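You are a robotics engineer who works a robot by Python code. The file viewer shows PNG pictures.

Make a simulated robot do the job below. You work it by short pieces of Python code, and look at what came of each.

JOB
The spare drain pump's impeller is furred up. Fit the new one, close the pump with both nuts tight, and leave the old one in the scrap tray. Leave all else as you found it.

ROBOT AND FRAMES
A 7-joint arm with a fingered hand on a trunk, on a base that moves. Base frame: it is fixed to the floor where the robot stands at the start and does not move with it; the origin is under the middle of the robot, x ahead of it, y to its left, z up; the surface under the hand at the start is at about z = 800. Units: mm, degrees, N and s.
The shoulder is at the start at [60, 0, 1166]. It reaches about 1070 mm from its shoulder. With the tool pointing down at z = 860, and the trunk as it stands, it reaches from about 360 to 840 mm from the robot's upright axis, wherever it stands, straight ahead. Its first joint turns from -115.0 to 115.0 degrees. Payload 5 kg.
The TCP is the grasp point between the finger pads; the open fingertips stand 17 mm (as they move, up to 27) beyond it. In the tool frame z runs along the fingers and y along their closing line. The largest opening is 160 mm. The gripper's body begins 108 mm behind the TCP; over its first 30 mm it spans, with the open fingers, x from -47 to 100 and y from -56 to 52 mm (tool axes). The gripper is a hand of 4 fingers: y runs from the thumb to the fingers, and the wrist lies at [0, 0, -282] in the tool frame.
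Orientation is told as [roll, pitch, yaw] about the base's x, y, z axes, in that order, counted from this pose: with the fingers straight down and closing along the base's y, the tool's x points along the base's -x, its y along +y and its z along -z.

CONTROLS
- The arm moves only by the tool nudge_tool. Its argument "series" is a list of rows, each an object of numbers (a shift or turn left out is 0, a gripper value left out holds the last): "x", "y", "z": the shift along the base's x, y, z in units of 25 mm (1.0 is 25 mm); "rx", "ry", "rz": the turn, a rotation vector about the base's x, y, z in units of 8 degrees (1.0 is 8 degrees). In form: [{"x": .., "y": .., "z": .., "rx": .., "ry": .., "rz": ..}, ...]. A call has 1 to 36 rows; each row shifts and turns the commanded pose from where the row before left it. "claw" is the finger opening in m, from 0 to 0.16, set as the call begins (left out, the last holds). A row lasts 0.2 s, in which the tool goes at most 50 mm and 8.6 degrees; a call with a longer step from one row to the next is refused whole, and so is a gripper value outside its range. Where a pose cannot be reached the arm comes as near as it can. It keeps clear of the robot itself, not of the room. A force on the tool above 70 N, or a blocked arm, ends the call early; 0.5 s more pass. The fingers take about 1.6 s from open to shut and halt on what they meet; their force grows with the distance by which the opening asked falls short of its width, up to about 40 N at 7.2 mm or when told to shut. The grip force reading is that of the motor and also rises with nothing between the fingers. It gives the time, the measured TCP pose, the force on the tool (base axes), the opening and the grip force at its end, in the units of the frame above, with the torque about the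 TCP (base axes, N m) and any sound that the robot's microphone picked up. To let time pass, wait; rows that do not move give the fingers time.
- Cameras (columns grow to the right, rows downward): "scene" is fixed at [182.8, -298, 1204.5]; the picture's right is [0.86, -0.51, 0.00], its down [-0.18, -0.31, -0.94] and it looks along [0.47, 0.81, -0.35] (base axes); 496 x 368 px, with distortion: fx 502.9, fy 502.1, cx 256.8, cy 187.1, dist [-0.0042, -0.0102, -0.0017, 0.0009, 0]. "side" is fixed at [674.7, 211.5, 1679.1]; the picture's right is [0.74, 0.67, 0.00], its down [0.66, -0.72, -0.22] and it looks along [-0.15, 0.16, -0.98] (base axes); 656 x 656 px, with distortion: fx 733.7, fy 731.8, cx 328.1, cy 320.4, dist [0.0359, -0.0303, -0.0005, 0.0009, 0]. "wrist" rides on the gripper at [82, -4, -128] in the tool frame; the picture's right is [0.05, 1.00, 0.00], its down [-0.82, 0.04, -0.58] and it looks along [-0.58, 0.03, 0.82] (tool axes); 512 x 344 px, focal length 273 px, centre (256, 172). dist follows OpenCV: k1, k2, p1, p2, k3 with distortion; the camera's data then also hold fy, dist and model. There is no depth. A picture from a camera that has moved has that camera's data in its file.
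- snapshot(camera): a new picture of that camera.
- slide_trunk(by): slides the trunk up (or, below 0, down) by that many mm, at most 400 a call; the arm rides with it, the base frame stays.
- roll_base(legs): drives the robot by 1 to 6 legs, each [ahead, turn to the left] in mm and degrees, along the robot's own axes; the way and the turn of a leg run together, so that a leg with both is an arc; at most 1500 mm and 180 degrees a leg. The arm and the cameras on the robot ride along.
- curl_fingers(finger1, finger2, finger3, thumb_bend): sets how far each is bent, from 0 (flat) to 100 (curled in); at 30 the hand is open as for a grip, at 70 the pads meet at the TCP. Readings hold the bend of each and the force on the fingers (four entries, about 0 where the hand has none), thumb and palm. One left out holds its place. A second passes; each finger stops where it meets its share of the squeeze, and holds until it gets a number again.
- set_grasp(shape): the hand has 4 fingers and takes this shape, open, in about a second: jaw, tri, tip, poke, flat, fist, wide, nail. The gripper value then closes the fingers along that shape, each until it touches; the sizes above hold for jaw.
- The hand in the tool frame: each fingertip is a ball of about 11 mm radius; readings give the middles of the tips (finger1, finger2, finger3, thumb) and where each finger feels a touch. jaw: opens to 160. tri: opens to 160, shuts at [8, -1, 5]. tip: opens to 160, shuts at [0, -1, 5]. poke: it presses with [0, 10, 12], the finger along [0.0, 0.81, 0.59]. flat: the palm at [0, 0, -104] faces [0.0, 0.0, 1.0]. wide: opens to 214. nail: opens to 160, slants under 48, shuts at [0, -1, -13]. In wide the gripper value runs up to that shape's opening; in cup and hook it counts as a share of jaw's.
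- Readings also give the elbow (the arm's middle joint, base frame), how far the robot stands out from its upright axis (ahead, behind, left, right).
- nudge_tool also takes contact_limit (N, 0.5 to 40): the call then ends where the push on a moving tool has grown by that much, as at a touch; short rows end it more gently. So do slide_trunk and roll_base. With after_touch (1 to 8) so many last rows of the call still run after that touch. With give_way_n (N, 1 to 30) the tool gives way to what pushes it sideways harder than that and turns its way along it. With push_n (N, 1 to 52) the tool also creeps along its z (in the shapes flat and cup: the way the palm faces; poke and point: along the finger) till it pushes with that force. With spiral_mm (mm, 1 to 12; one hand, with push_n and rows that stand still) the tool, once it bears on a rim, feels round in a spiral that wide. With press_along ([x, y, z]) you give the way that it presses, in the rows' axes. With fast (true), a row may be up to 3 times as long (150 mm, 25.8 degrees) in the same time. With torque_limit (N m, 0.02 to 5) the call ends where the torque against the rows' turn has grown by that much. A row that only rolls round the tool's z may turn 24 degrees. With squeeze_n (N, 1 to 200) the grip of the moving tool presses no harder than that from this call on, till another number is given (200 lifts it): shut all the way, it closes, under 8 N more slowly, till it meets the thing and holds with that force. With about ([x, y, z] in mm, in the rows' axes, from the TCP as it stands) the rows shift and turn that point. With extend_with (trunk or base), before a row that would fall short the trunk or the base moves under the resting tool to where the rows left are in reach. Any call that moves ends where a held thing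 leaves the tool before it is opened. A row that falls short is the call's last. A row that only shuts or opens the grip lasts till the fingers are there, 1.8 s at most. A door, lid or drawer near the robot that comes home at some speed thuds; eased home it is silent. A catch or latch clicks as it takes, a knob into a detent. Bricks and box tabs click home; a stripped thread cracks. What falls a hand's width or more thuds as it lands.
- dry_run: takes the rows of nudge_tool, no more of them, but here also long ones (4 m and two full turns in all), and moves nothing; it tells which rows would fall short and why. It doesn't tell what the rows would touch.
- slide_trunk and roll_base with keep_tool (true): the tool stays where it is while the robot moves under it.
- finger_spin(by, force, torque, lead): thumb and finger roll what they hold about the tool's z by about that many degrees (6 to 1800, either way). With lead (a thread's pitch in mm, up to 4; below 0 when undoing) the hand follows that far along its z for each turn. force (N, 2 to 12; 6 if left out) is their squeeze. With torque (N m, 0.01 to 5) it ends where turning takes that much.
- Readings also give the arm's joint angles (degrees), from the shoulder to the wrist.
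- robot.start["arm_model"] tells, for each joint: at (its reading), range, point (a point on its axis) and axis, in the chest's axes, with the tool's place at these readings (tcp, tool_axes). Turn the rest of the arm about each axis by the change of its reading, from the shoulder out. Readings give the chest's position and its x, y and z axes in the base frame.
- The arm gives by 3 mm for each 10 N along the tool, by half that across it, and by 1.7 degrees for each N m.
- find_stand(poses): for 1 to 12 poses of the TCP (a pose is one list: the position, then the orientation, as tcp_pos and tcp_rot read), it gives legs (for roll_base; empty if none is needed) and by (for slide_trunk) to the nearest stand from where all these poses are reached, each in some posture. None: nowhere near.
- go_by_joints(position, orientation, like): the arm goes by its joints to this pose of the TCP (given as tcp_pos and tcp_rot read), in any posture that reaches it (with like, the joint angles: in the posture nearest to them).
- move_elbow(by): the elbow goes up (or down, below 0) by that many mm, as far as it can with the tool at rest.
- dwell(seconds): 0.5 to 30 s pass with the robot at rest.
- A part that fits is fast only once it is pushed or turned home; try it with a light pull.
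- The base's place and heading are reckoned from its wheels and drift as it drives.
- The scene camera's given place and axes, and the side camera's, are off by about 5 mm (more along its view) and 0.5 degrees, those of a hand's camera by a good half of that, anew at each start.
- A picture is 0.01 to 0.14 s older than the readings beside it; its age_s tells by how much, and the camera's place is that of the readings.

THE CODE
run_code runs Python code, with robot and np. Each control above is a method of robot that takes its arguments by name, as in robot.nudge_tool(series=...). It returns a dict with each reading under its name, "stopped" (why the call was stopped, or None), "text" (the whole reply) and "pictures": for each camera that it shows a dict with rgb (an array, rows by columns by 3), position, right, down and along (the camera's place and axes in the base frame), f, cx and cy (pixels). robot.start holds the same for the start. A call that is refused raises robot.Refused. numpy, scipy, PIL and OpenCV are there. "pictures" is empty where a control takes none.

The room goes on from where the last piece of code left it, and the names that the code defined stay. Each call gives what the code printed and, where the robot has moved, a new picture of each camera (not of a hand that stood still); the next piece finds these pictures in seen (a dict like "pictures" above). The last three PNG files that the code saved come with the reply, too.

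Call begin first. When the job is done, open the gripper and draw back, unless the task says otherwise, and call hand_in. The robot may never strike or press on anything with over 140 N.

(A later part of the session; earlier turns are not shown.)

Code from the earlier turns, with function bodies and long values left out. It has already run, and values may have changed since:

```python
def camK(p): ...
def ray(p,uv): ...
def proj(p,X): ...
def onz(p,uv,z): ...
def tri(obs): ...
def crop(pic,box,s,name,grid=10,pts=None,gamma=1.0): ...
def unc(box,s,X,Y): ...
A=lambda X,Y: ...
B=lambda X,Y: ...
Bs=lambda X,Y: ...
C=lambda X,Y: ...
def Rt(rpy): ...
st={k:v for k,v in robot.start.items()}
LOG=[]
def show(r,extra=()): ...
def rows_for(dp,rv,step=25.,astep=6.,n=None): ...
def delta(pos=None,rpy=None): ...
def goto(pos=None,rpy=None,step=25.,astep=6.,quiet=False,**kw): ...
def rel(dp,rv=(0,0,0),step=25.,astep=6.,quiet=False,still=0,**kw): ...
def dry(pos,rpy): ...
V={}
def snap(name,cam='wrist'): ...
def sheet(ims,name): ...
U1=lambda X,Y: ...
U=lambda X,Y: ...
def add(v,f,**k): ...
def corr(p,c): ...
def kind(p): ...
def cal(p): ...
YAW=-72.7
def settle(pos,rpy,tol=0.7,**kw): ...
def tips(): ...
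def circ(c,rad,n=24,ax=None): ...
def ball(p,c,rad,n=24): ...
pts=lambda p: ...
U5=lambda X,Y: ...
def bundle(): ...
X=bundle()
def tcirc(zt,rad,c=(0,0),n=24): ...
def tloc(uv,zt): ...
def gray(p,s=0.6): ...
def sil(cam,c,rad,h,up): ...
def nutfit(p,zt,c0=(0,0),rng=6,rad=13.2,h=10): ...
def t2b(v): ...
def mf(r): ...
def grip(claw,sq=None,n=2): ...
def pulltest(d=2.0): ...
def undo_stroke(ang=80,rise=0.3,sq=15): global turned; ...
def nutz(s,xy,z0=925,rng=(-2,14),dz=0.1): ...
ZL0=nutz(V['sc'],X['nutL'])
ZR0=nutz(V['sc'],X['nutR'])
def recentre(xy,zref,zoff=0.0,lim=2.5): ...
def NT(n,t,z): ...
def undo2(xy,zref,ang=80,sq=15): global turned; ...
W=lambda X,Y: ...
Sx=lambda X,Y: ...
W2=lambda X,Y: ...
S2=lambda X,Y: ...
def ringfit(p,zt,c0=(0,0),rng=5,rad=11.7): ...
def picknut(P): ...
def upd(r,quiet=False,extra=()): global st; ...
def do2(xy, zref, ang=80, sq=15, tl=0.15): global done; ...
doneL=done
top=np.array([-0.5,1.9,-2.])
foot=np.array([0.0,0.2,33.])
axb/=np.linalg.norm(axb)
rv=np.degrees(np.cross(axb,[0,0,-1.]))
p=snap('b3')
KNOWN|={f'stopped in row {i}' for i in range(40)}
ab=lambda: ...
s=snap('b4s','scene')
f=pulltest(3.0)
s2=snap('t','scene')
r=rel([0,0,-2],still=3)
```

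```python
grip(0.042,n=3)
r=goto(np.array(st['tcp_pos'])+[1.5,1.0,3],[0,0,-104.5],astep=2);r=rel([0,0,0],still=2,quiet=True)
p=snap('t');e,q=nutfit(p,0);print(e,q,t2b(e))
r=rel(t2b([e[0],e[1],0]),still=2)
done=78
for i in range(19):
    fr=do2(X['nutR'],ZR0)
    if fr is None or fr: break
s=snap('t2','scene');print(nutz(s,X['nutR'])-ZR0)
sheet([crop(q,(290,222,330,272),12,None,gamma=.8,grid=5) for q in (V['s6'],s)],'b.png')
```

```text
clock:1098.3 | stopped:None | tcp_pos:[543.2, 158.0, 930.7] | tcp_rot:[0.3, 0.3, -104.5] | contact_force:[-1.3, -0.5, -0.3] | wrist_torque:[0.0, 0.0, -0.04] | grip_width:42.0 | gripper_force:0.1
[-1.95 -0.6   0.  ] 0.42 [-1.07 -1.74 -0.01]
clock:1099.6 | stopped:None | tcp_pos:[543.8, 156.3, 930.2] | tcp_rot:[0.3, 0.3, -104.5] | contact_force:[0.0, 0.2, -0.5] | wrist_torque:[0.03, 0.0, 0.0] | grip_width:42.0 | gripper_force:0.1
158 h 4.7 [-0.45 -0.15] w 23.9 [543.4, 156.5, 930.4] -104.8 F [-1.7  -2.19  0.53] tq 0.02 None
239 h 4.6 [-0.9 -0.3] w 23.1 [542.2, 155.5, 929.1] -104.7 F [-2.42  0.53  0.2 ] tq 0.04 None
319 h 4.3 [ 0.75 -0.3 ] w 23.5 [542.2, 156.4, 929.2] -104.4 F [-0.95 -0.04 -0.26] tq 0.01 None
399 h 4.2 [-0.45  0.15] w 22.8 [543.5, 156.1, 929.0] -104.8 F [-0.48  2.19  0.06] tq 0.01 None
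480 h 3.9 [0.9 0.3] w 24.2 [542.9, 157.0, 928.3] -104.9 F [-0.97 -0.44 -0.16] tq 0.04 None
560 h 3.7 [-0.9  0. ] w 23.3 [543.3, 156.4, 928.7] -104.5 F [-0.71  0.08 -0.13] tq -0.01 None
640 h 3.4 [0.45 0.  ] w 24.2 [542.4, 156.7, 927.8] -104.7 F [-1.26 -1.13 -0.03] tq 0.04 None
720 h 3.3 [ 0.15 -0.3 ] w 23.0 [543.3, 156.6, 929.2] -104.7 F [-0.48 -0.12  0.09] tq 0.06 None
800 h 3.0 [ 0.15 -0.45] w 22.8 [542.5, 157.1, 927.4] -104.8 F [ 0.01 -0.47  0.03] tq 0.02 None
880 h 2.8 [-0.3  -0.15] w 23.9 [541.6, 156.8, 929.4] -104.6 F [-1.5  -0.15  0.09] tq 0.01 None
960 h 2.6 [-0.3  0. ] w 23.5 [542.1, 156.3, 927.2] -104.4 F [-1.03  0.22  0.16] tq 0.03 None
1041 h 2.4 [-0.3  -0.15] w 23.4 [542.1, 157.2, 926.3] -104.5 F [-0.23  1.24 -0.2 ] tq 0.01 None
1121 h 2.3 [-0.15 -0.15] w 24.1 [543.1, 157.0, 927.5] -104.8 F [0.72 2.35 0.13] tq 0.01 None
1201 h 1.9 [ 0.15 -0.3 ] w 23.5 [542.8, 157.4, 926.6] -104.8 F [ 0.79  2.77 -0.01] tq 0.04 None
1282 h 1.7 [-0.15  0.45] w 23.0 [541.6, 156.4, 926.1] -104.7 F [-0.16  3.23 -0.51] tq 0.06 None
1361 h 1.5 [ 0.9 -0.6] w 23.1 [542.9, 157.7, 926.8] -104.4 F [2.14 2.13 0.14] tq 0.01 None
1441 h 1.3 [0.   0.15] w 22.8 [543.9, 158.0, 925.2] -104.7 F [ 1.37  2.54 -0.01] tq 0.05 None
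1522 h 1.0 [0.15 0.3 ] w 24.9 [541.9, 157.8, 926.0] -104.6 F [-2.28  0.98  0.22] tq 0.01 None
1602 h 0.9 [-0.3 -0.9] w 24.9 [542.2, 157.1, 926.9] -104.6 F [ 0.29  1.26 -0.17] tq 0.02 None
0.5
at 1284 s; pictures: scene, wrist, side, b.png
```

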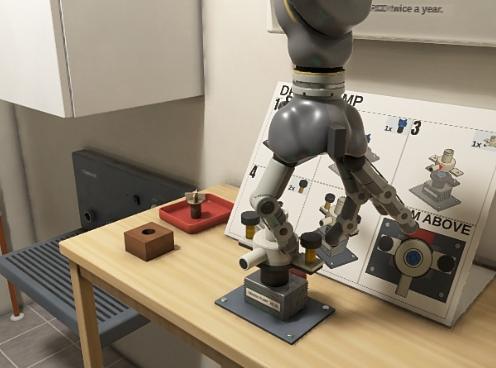

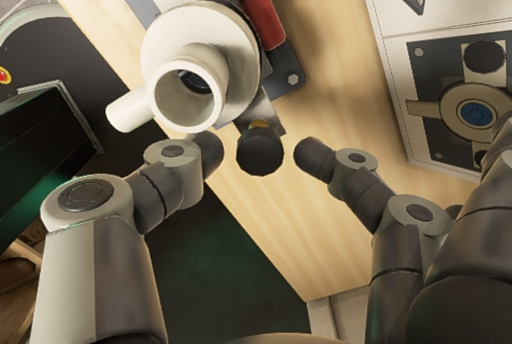

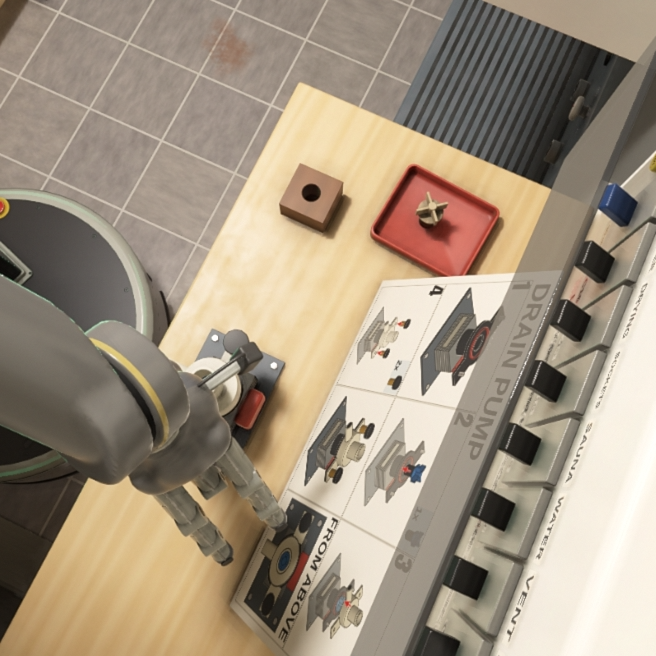

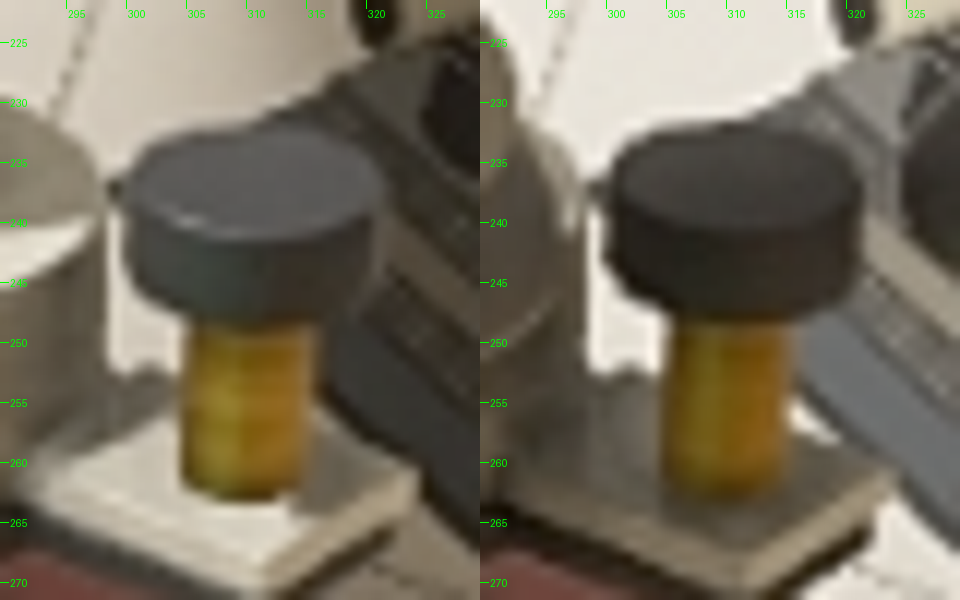

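```python
def tq_avg(n=3):
    return np.mean([st['wrist_torque'][2]]+[upd(robot.nudge_tool(series=[{}]),quiet=True)['wrist_torque'][2] for _ in range(n-1)])
def fine(xy,zref,lim=0.14,ang=80,sq=15,d=5):
    global done
    info=recentre(xy,zref)
    r=rel([0,0,0],[0,0,ang],astep=16,quiet=True,still=1)
    if r['stopped']: show(r);return None
    r=grip(0.0,sq,3);out=[];hit=False;y0=st['tcp_rot'][2]
    for k in range(int(ang/d)):
        r=rel([0,0,0],[0,0,-d],astep=2.5,quiet=True,still=1);done+=d
        t=r['wrist_torque'][2]
        if t>lim*.7: t=tq_avg()
        out.append(round(float(t),2))
        if t>lim or r['stopped']: hit=True;break
    print(done,'h',info[0],'yaw',y0,st['tcp_rot'][2],out,st['contact_force'],r['stopped'])
    if hit: return True
    grip(0.040);return False
for i in range(4):
    fr=fine(X['nutR'],ZR0)
    if fr is None or fr: break
crop(snap('tR'),(220,110,300,190),8,'a.png')
```

```text
1681.6000000000001 h 0.5 yaw -25.0 -104.6 [0.0, -0.01, 0.04, 0.03, 0.03, -0.01, 0.05, 0.06, 0.02, 0.05, 0.01, 0.03, 0.05, 0.01, 0.0, -0.01] [1.5, 2.1, -0.6] None
1761.6000000000001 h 0.4 yaw -24.8 -104.5 [0.06, -0.01, 0.06, 0.03, 0.03, 0.03, 0.06, 0.0, 0.02, 0.03, 0.02, 0.01, 0.01, 0.03, 0.04, 0.04] [0.1, -1.5, -0.3] None
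1841.6000000000001 h 0.1 yaw -24.7 -104.5 [0.05, 0.05, 0.01, 0.0, 0.0, 0.05, -0.02, 0.02, 0.01, 0.03, 0.05, 0.03, 0.02, 0.06, 0.08, 0.07] [1.6, 2.8, 0.3] None
1891.6000000000001 h 0.0 yaw -24.5 -74.3 [0.09, 0.07, 0.07, 0.08, 0.09, 0.1, 0.13, 0.12, 0.14, 0.15] [1.4, 2.2, -0.5] None
at 1353 s; pictures: scene, wrist, side, a.png
```

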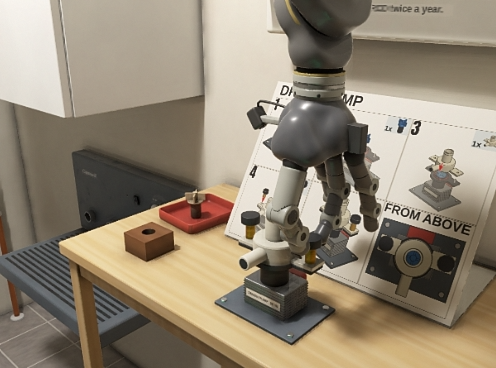

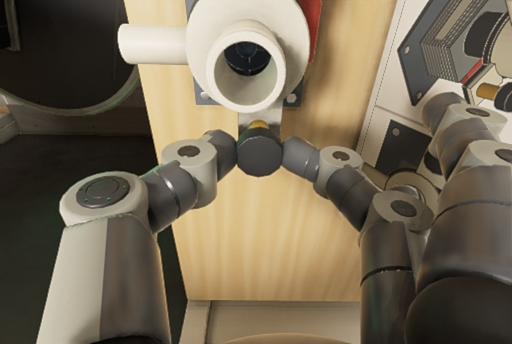

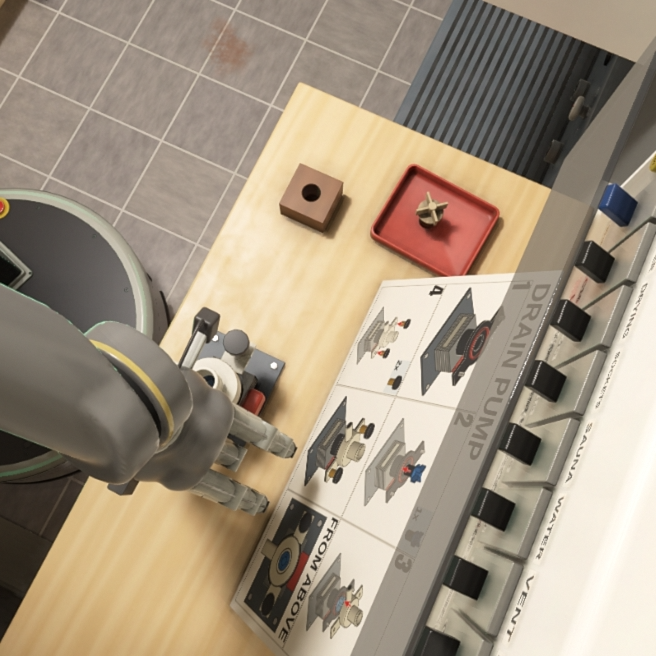

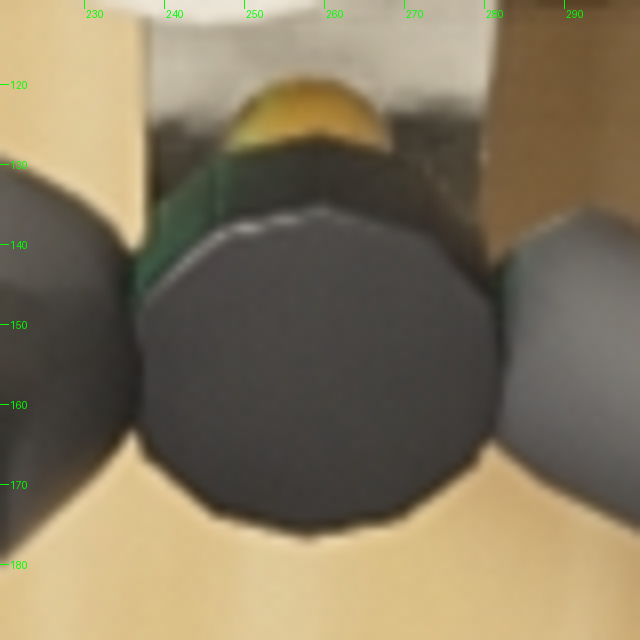

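```python
doneR=done
def tonut(xy,yawcw):
    grip(0.044,n=3)
    r=rel([0,0,0],[0,0,YAW-st['tcp_rot'][2]],astep=12,quiet=True)
    r=rel([0,0,60],step=10,quiet=True)
    r=goto([xy[0]-0.7,xy[1]-0.4,985],[0,0,YAW],step=15,quiet=True)
    r=goto([xy[0]-0.7,xy[1]-0.4,952],[0,0,YAW],step=10,quiet=True);r=rel([0,0,0],still=2,quiet=True)
    e,q=nutfit(snap('t'),st['tcp_pos'][2]-925.5);print(e,q)
    r=rel(t2b([e[0],e[1],0]),quiet=True)
    r=rel([0,0,925.5-st['tcp_pos'][2]],step=4,contact_limit=4,quiet=True)
    if r['stopped']: show(r);return False
    r=rel([0,0,0],[0,0,yawcw-st['tcp_rot'][2]],astep=8,contact_limit=4,quiet=True)
    if r['stopped']: show(r);return False
    r=rel([0,0,0],still=2,quiet=True)
    e,q=nutfit(snap('t'),0,rng=4);print(e,q)
    r=rel(t2b([e[0],e[1],0])*.8,still=1);return True
if tonut(X['nutL'],-120):
    done=doneL
    for i in range(6):
        fr=fine(X['nutL'],ZL0)
        if fr is None or fr: break
crop(snap('tL'),(220,110,300,190),8,'a.png')
```

```text
[-0.15 -0.45 26.4 ] 0.19
[-0.25 -0.85  0.  ] 0.33
clock:1365.1 | stopped:None | tcp_pos:[510.5, 255.0, 927.3] | tcp_rot:[-0.3, 0.1, -119.6] | contact_force:[0.1, -0.2, -0.5] | wrist_torque:[0.0, 0.0, -0.02] | grip_width:43.6 | gripper_force:0.0
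1682.7000000000003 h 0.7 yaw -40.0 -119.7 [0.01, 0.0, 0.03, 0.01, 0.01, 0.02, 0.02, 0.02, -0.01, 0.0, 0.06, -0.01, 0.03, 0.03, 0.02, 0.04] [-2.0, -3.6, -0.3] None
1762.7000000000003 h 0.5 yaw -39.8 -119.6 [0.03, 0.03, 0.03, 0.06, 0.04, 0.05, 0.02, 0.01, 0.02, 0.03, 0.04, 0.01, 0.01, 0.0, 0.04, 0.02] [-0.8, 1.3, -0.2] None
1842.7000000000003 h 0.2 yaw -40.0 -119.7 [0.01, 0.06, 0.0, 0.03, 0.05, 0.02, 0.06, 0.01, 0.04, 0.05, 0.04, 0.04, 0.07, 0.07, 0.05, 0.05] [-2.4, 1.9, 0.5] None
1902.7000000000003 h 0.0 yaw -39.8 -99.6 [0.06, 0.03, 0.08, 0.05, 0.1, 0.09, 0.13, 0.13, 0.13, 0.14, 0.14, 0.17] [0.5, -0.1, -0.2] None
at 1436 s; pictures: scene, wrist, side, a.png
```

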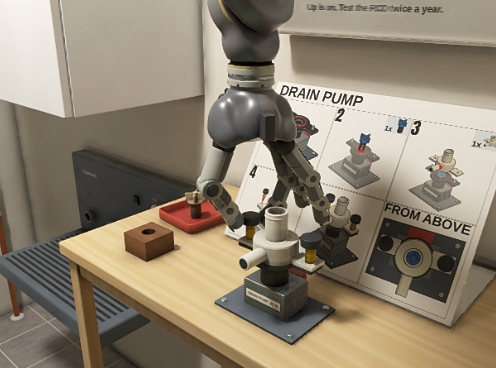

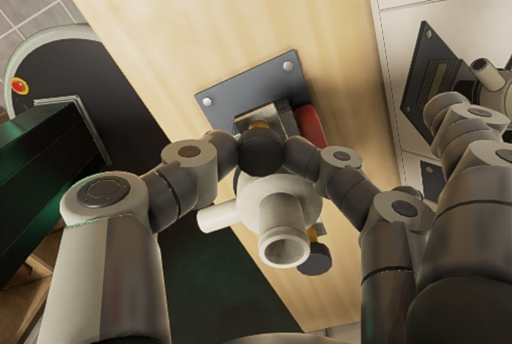

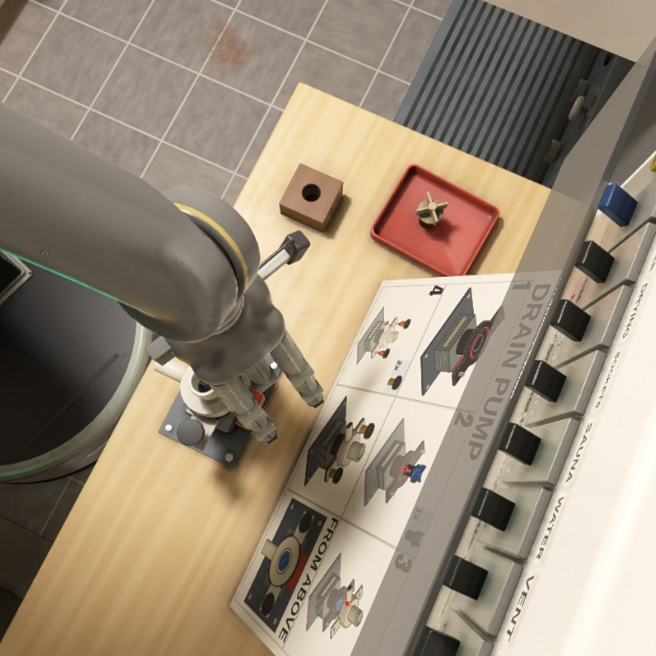

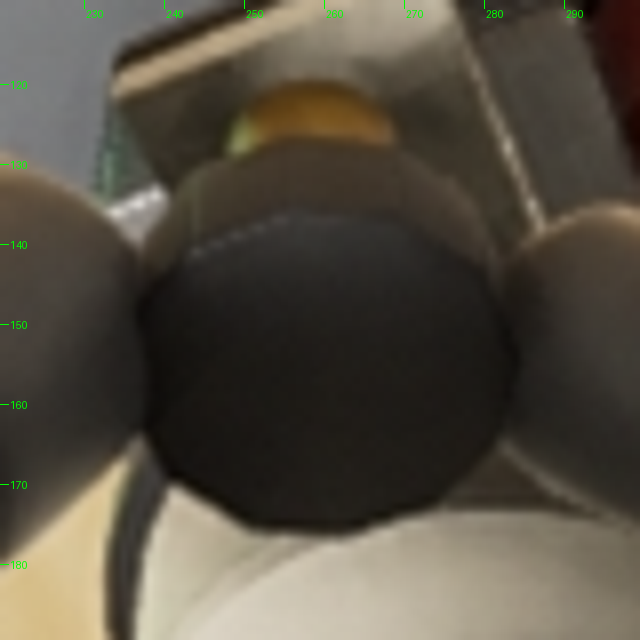

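```python
def finish(xy,zref,yawcw,lim=0.27,ang=80,sq=20):
    global done
    grip(0.040,n=3)
    r=rel([0,0,0],[0,0,yawcw-st['tcp_rot'][2]],astep=12,quiet=True,still=1)
    info=recentre(xy,zref)
    r=rel([0,0,0],[0,0,ang],astep=16,quiet=True,still=1)
    r=grip(0.0,sq,3);out=[];hit=False;peak=0;ims=[crop(snap('t'),(225,115,295,185),6,None,gamma=.6)]
    for k in range(int(ang/4)):
        r=rel([0,0,0],[0,0,-4],astep=2,quiet=True,still=1);done+=4
        t=tq_avg();out.append(round(float(t),2));peak=max(peak,t)
        if t>lim or r['stopped'] or t<peak-0.07: hit=True;break
    print(done,'h',info[0],'yaw',st['tcp_rot'][2],out,st['contact_force'],r['stopped'])
    ims.append(crop(snap('t'),(225,115,295,185),6,None,gamma=.6));sheet(ims,'a.png')
    return hit
print(finish(X['nutL'],ZL0,-120))
```

```text
1954.7000000000003 h -0.1 yaw -91.5 [0.14, 0.15, 0.18, 0.19, 0.2, 0.21, 0.23, 0.25, 0.26, 0.27, 0.26, 0.27, 0.3] [-0.3, -0.8, -0.8] None
True
at 1462 s; pictures: scene, wrist, side, a.png
```

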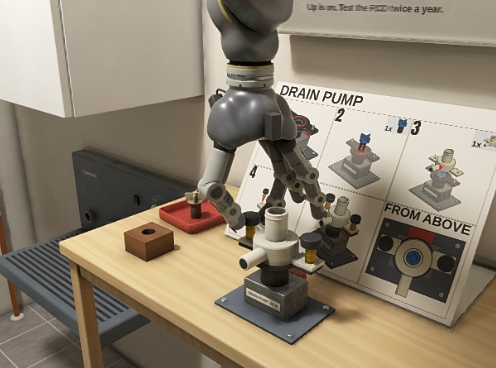

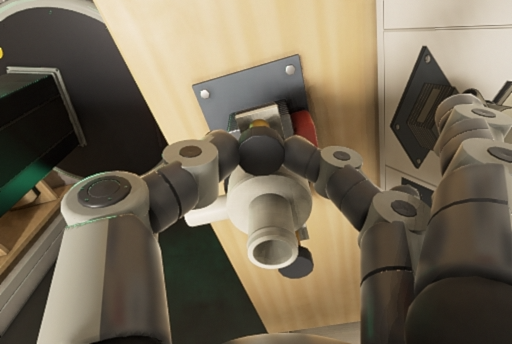

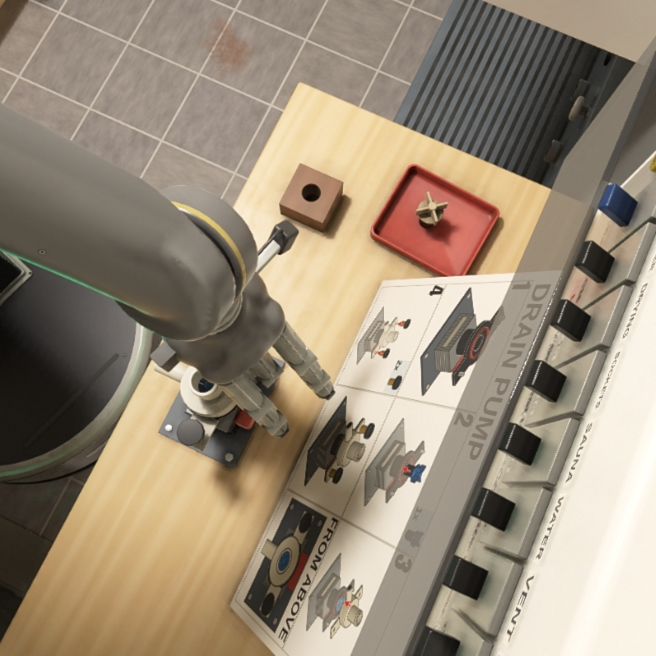

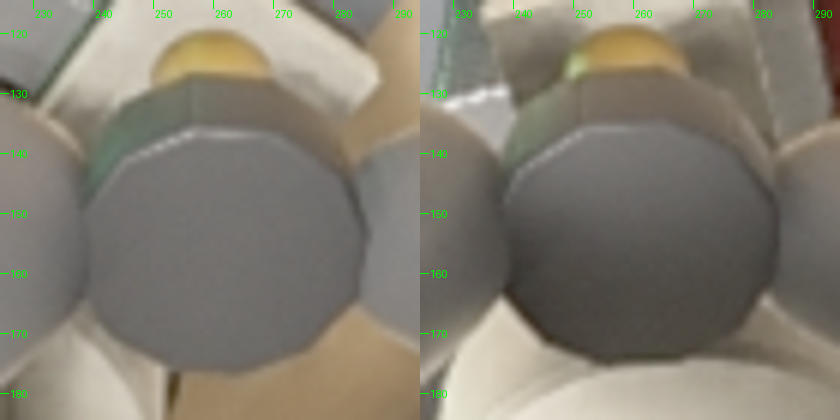

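```python
r=rel([0,0,0],[0,0,1.5],quiet=True,still=1)
if tonut(X['nutR'],-104.5):
    done=doneR
    print(finish(X['nutR'],ZR0,-104.5,lim=0.28))
```

```text
[-0.15 -0.3  27.6 ] 0.38
[-0.4  -0.85  0.  ] 0.4
clock:1475.3 | stopped:None | tcp_pos:[541.9, 157.3, 923.9] | tcp_rot:[-0.1, 0.4, -104.7] | contact_force:[0.3, 0.5, 0.2] | wrist_torque:[0.01, 0.0, 0.02] | grip_width:42.8 | gripper_force:0.1
1939.6000000000001 h 0.0 yaw -72.0 [0.15, 0.17, 0.19, 0.18, 0.2, 0.22, 0.25, 0.24, 0.21, 0.21, 0.24, 0.28] [-1.1, 0.3, -0.4] None
True
at 1497 s; pictures: scene, wrist, side, a.png
```

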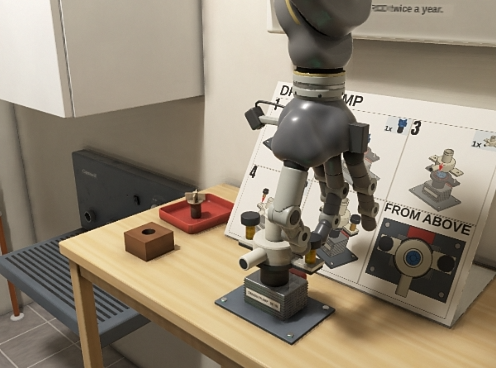

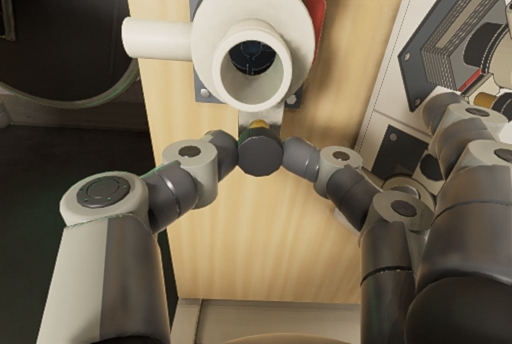

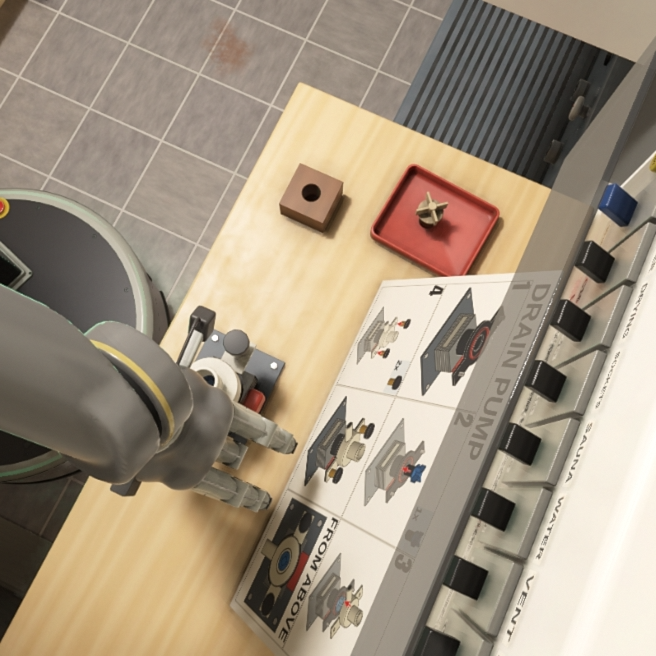

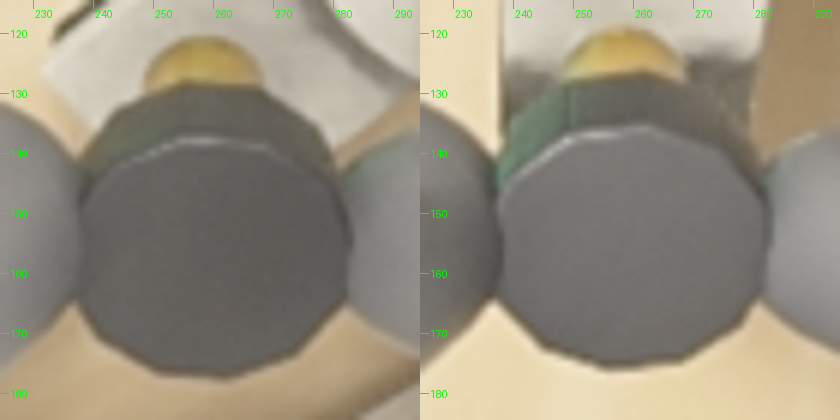

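```python
ims=[crop(snap('t'),(225,115,295,185),6,None,gamma=.6)]
for k in range(3):
    r=rel([0,0,0],[0,0,-3],astep=1.5,quiet=True,still=1);t=tq_avg(5);print(round(t,3),st['tcp_rot'][2])
    if t>0.3:break
ims.append(crop(snap('t'),(225,115,295,185),6,None,gamma=.6));sheet(ims,'a.png')
print([l for t in LOG for l in t.split('\n') if any(w in l.lower() for w in('sound','crack','click','thud','heard'))])
```

```text
0.272 -74.9
0.264 -77.8
0.294 -80.9
[]
at 1503 s; pictures: scene, wrist, side, a.png
```

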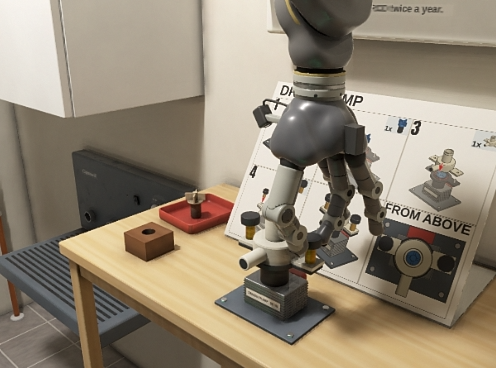

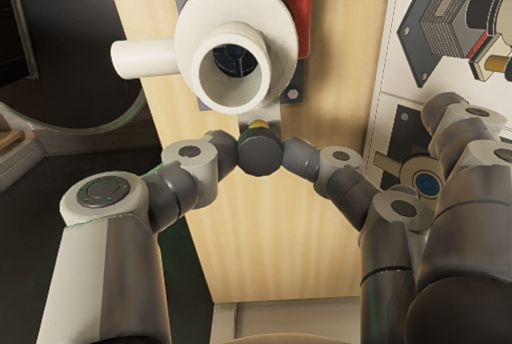

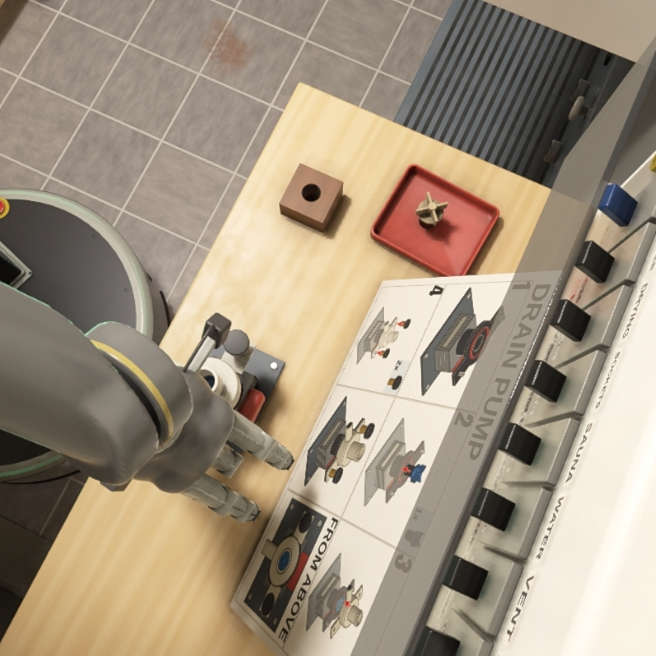

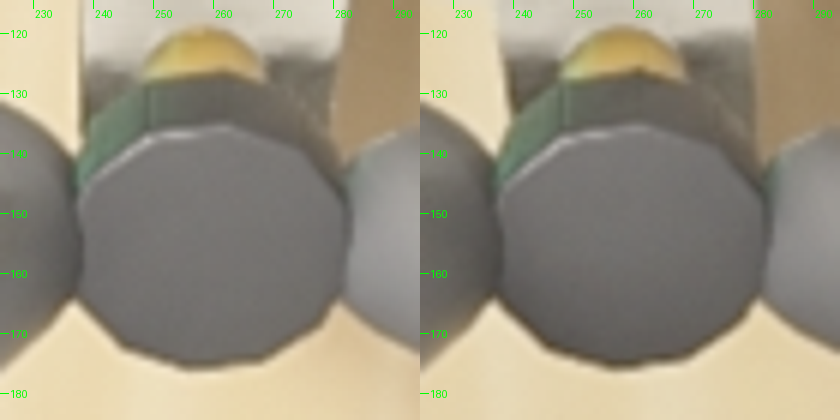

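```python
r=rel([0,0,0],[0,0,1.5],quiet=True,still=1)
grip(0.046,n=3)
r=rel([0,0,90],step=10)
r=goto([440,260,1040],[0,0,-60],step=18)
r=goto([335,420,1040],[0,0,0],step=18)
r=grip(0.16,200,6);r=upd(robot.dwell(seconds=2))
s=snap('end','scene');d=snap('endd','side')
print(nutz(s,X['nutL'])-ZL0,nutz(s,X['nutR'])-ZR0)
sheet([crop(q,(210,190,345,350),5,None,gamma=.8) for q in (V['sc'],s)],'a.png');sheet([crop(q,(140,140,510,480),2,None,grid=0) for q in (V['sd'],d)],'b.png')
```

```text
clock:1507.7 | stopped:None | tcp_pos:[542.1, 157.3, 1014.7] | tcp_rot:[0.0, 0.2, -79.9] | contact_force:[1.0, -0.1, -1.0] | wrist_torque:[-0.03, 0.01, -0.02] | grip_width:45.7 | gripper_force:0.1
clock:1509.8 | stopped:None | tcp_pos:[440.4, 259.1, 1040.7] | tcp_rot:[0.1, -0.4, -59.9] | contact_force:[0.2, 0.4, -0.3] | wrist_torque:[-0.02, 0.03, -0.03] | grip_width:45.7 | gripper_force:0.1
clock:1512.5 | stopped:None | tcp_pos:[333.6, 420.0, 1039.1] | tcp_rot:[-0.2, 0.2, -0.1] | contact_force:[-0.2, 0.2, 0.4] | wrist_torque:[0.01, 0.0, 0.01] | grip_width:45.7 | gripper_force:0.0
clock:1516.9 | stopped:None | tcp_pos:[333.8, 420.3, 1038.8] | tcp_rot:[-0.1, 0.2, -0.2] | contact_force:[0.2, -0.6, -0.2] | wrist_torque:[0.02, -0.05, 0.01] | grip_width:159.3 | gripper_force:0.0
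-0.10000000000002274 -0.10000000000002274
at 1517 s; pictures: scene, wrist, side, a.png, b.png
```

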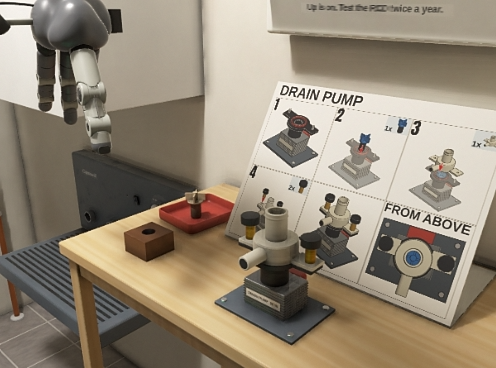

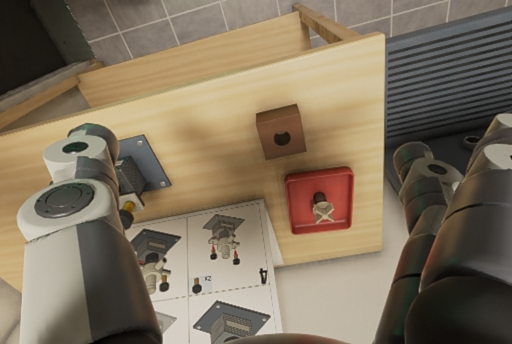

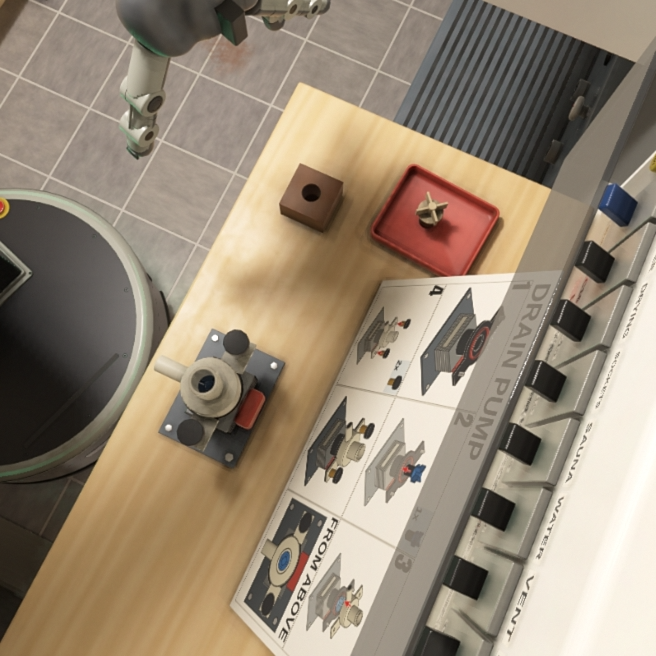

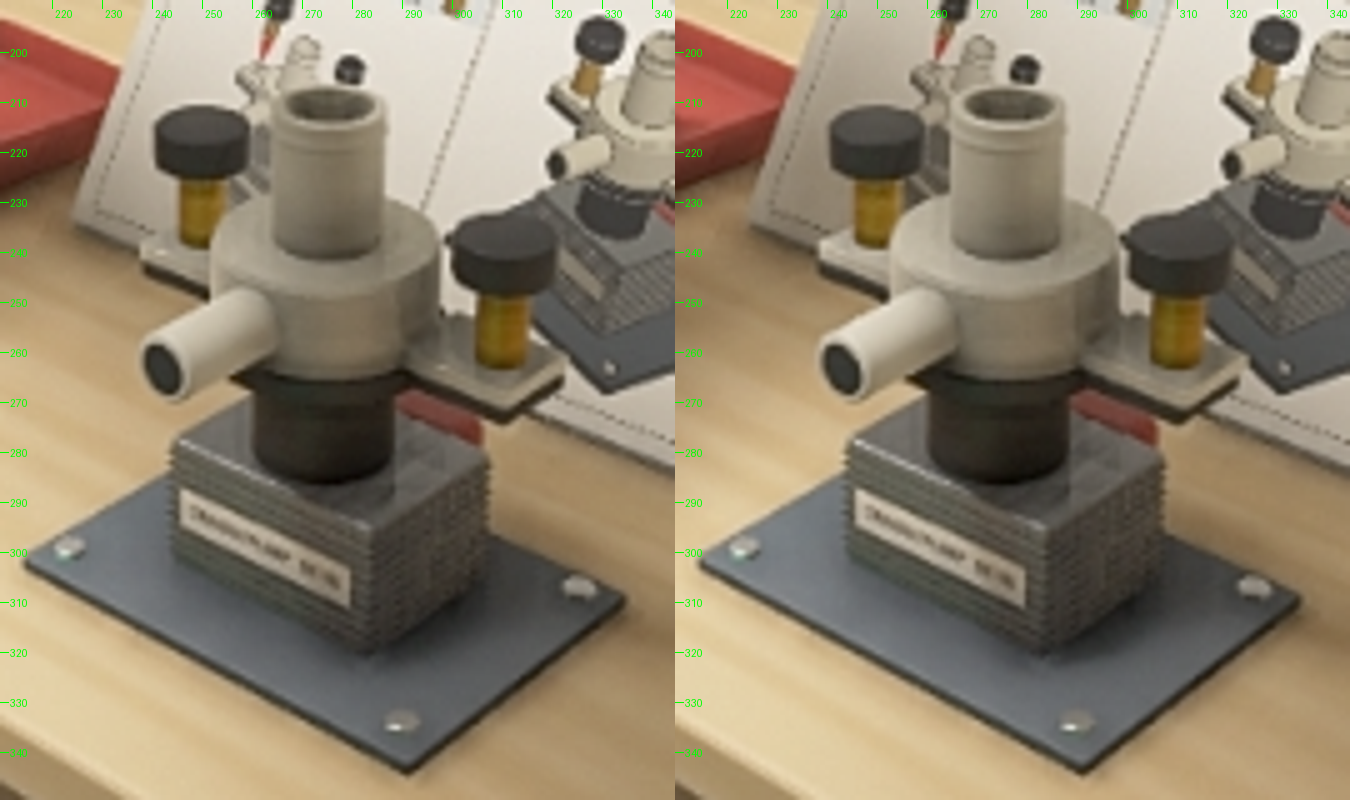

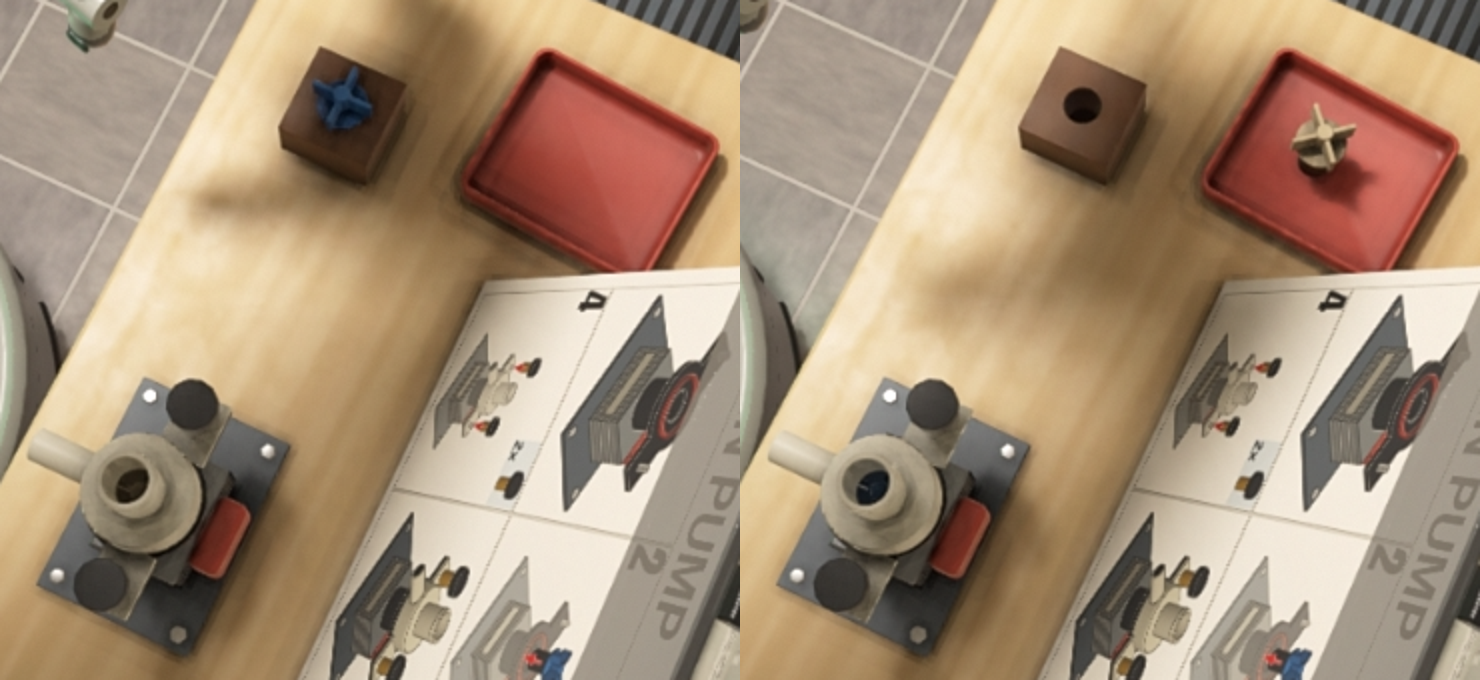

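Request:
hand_in()

```text
Handed in.
```

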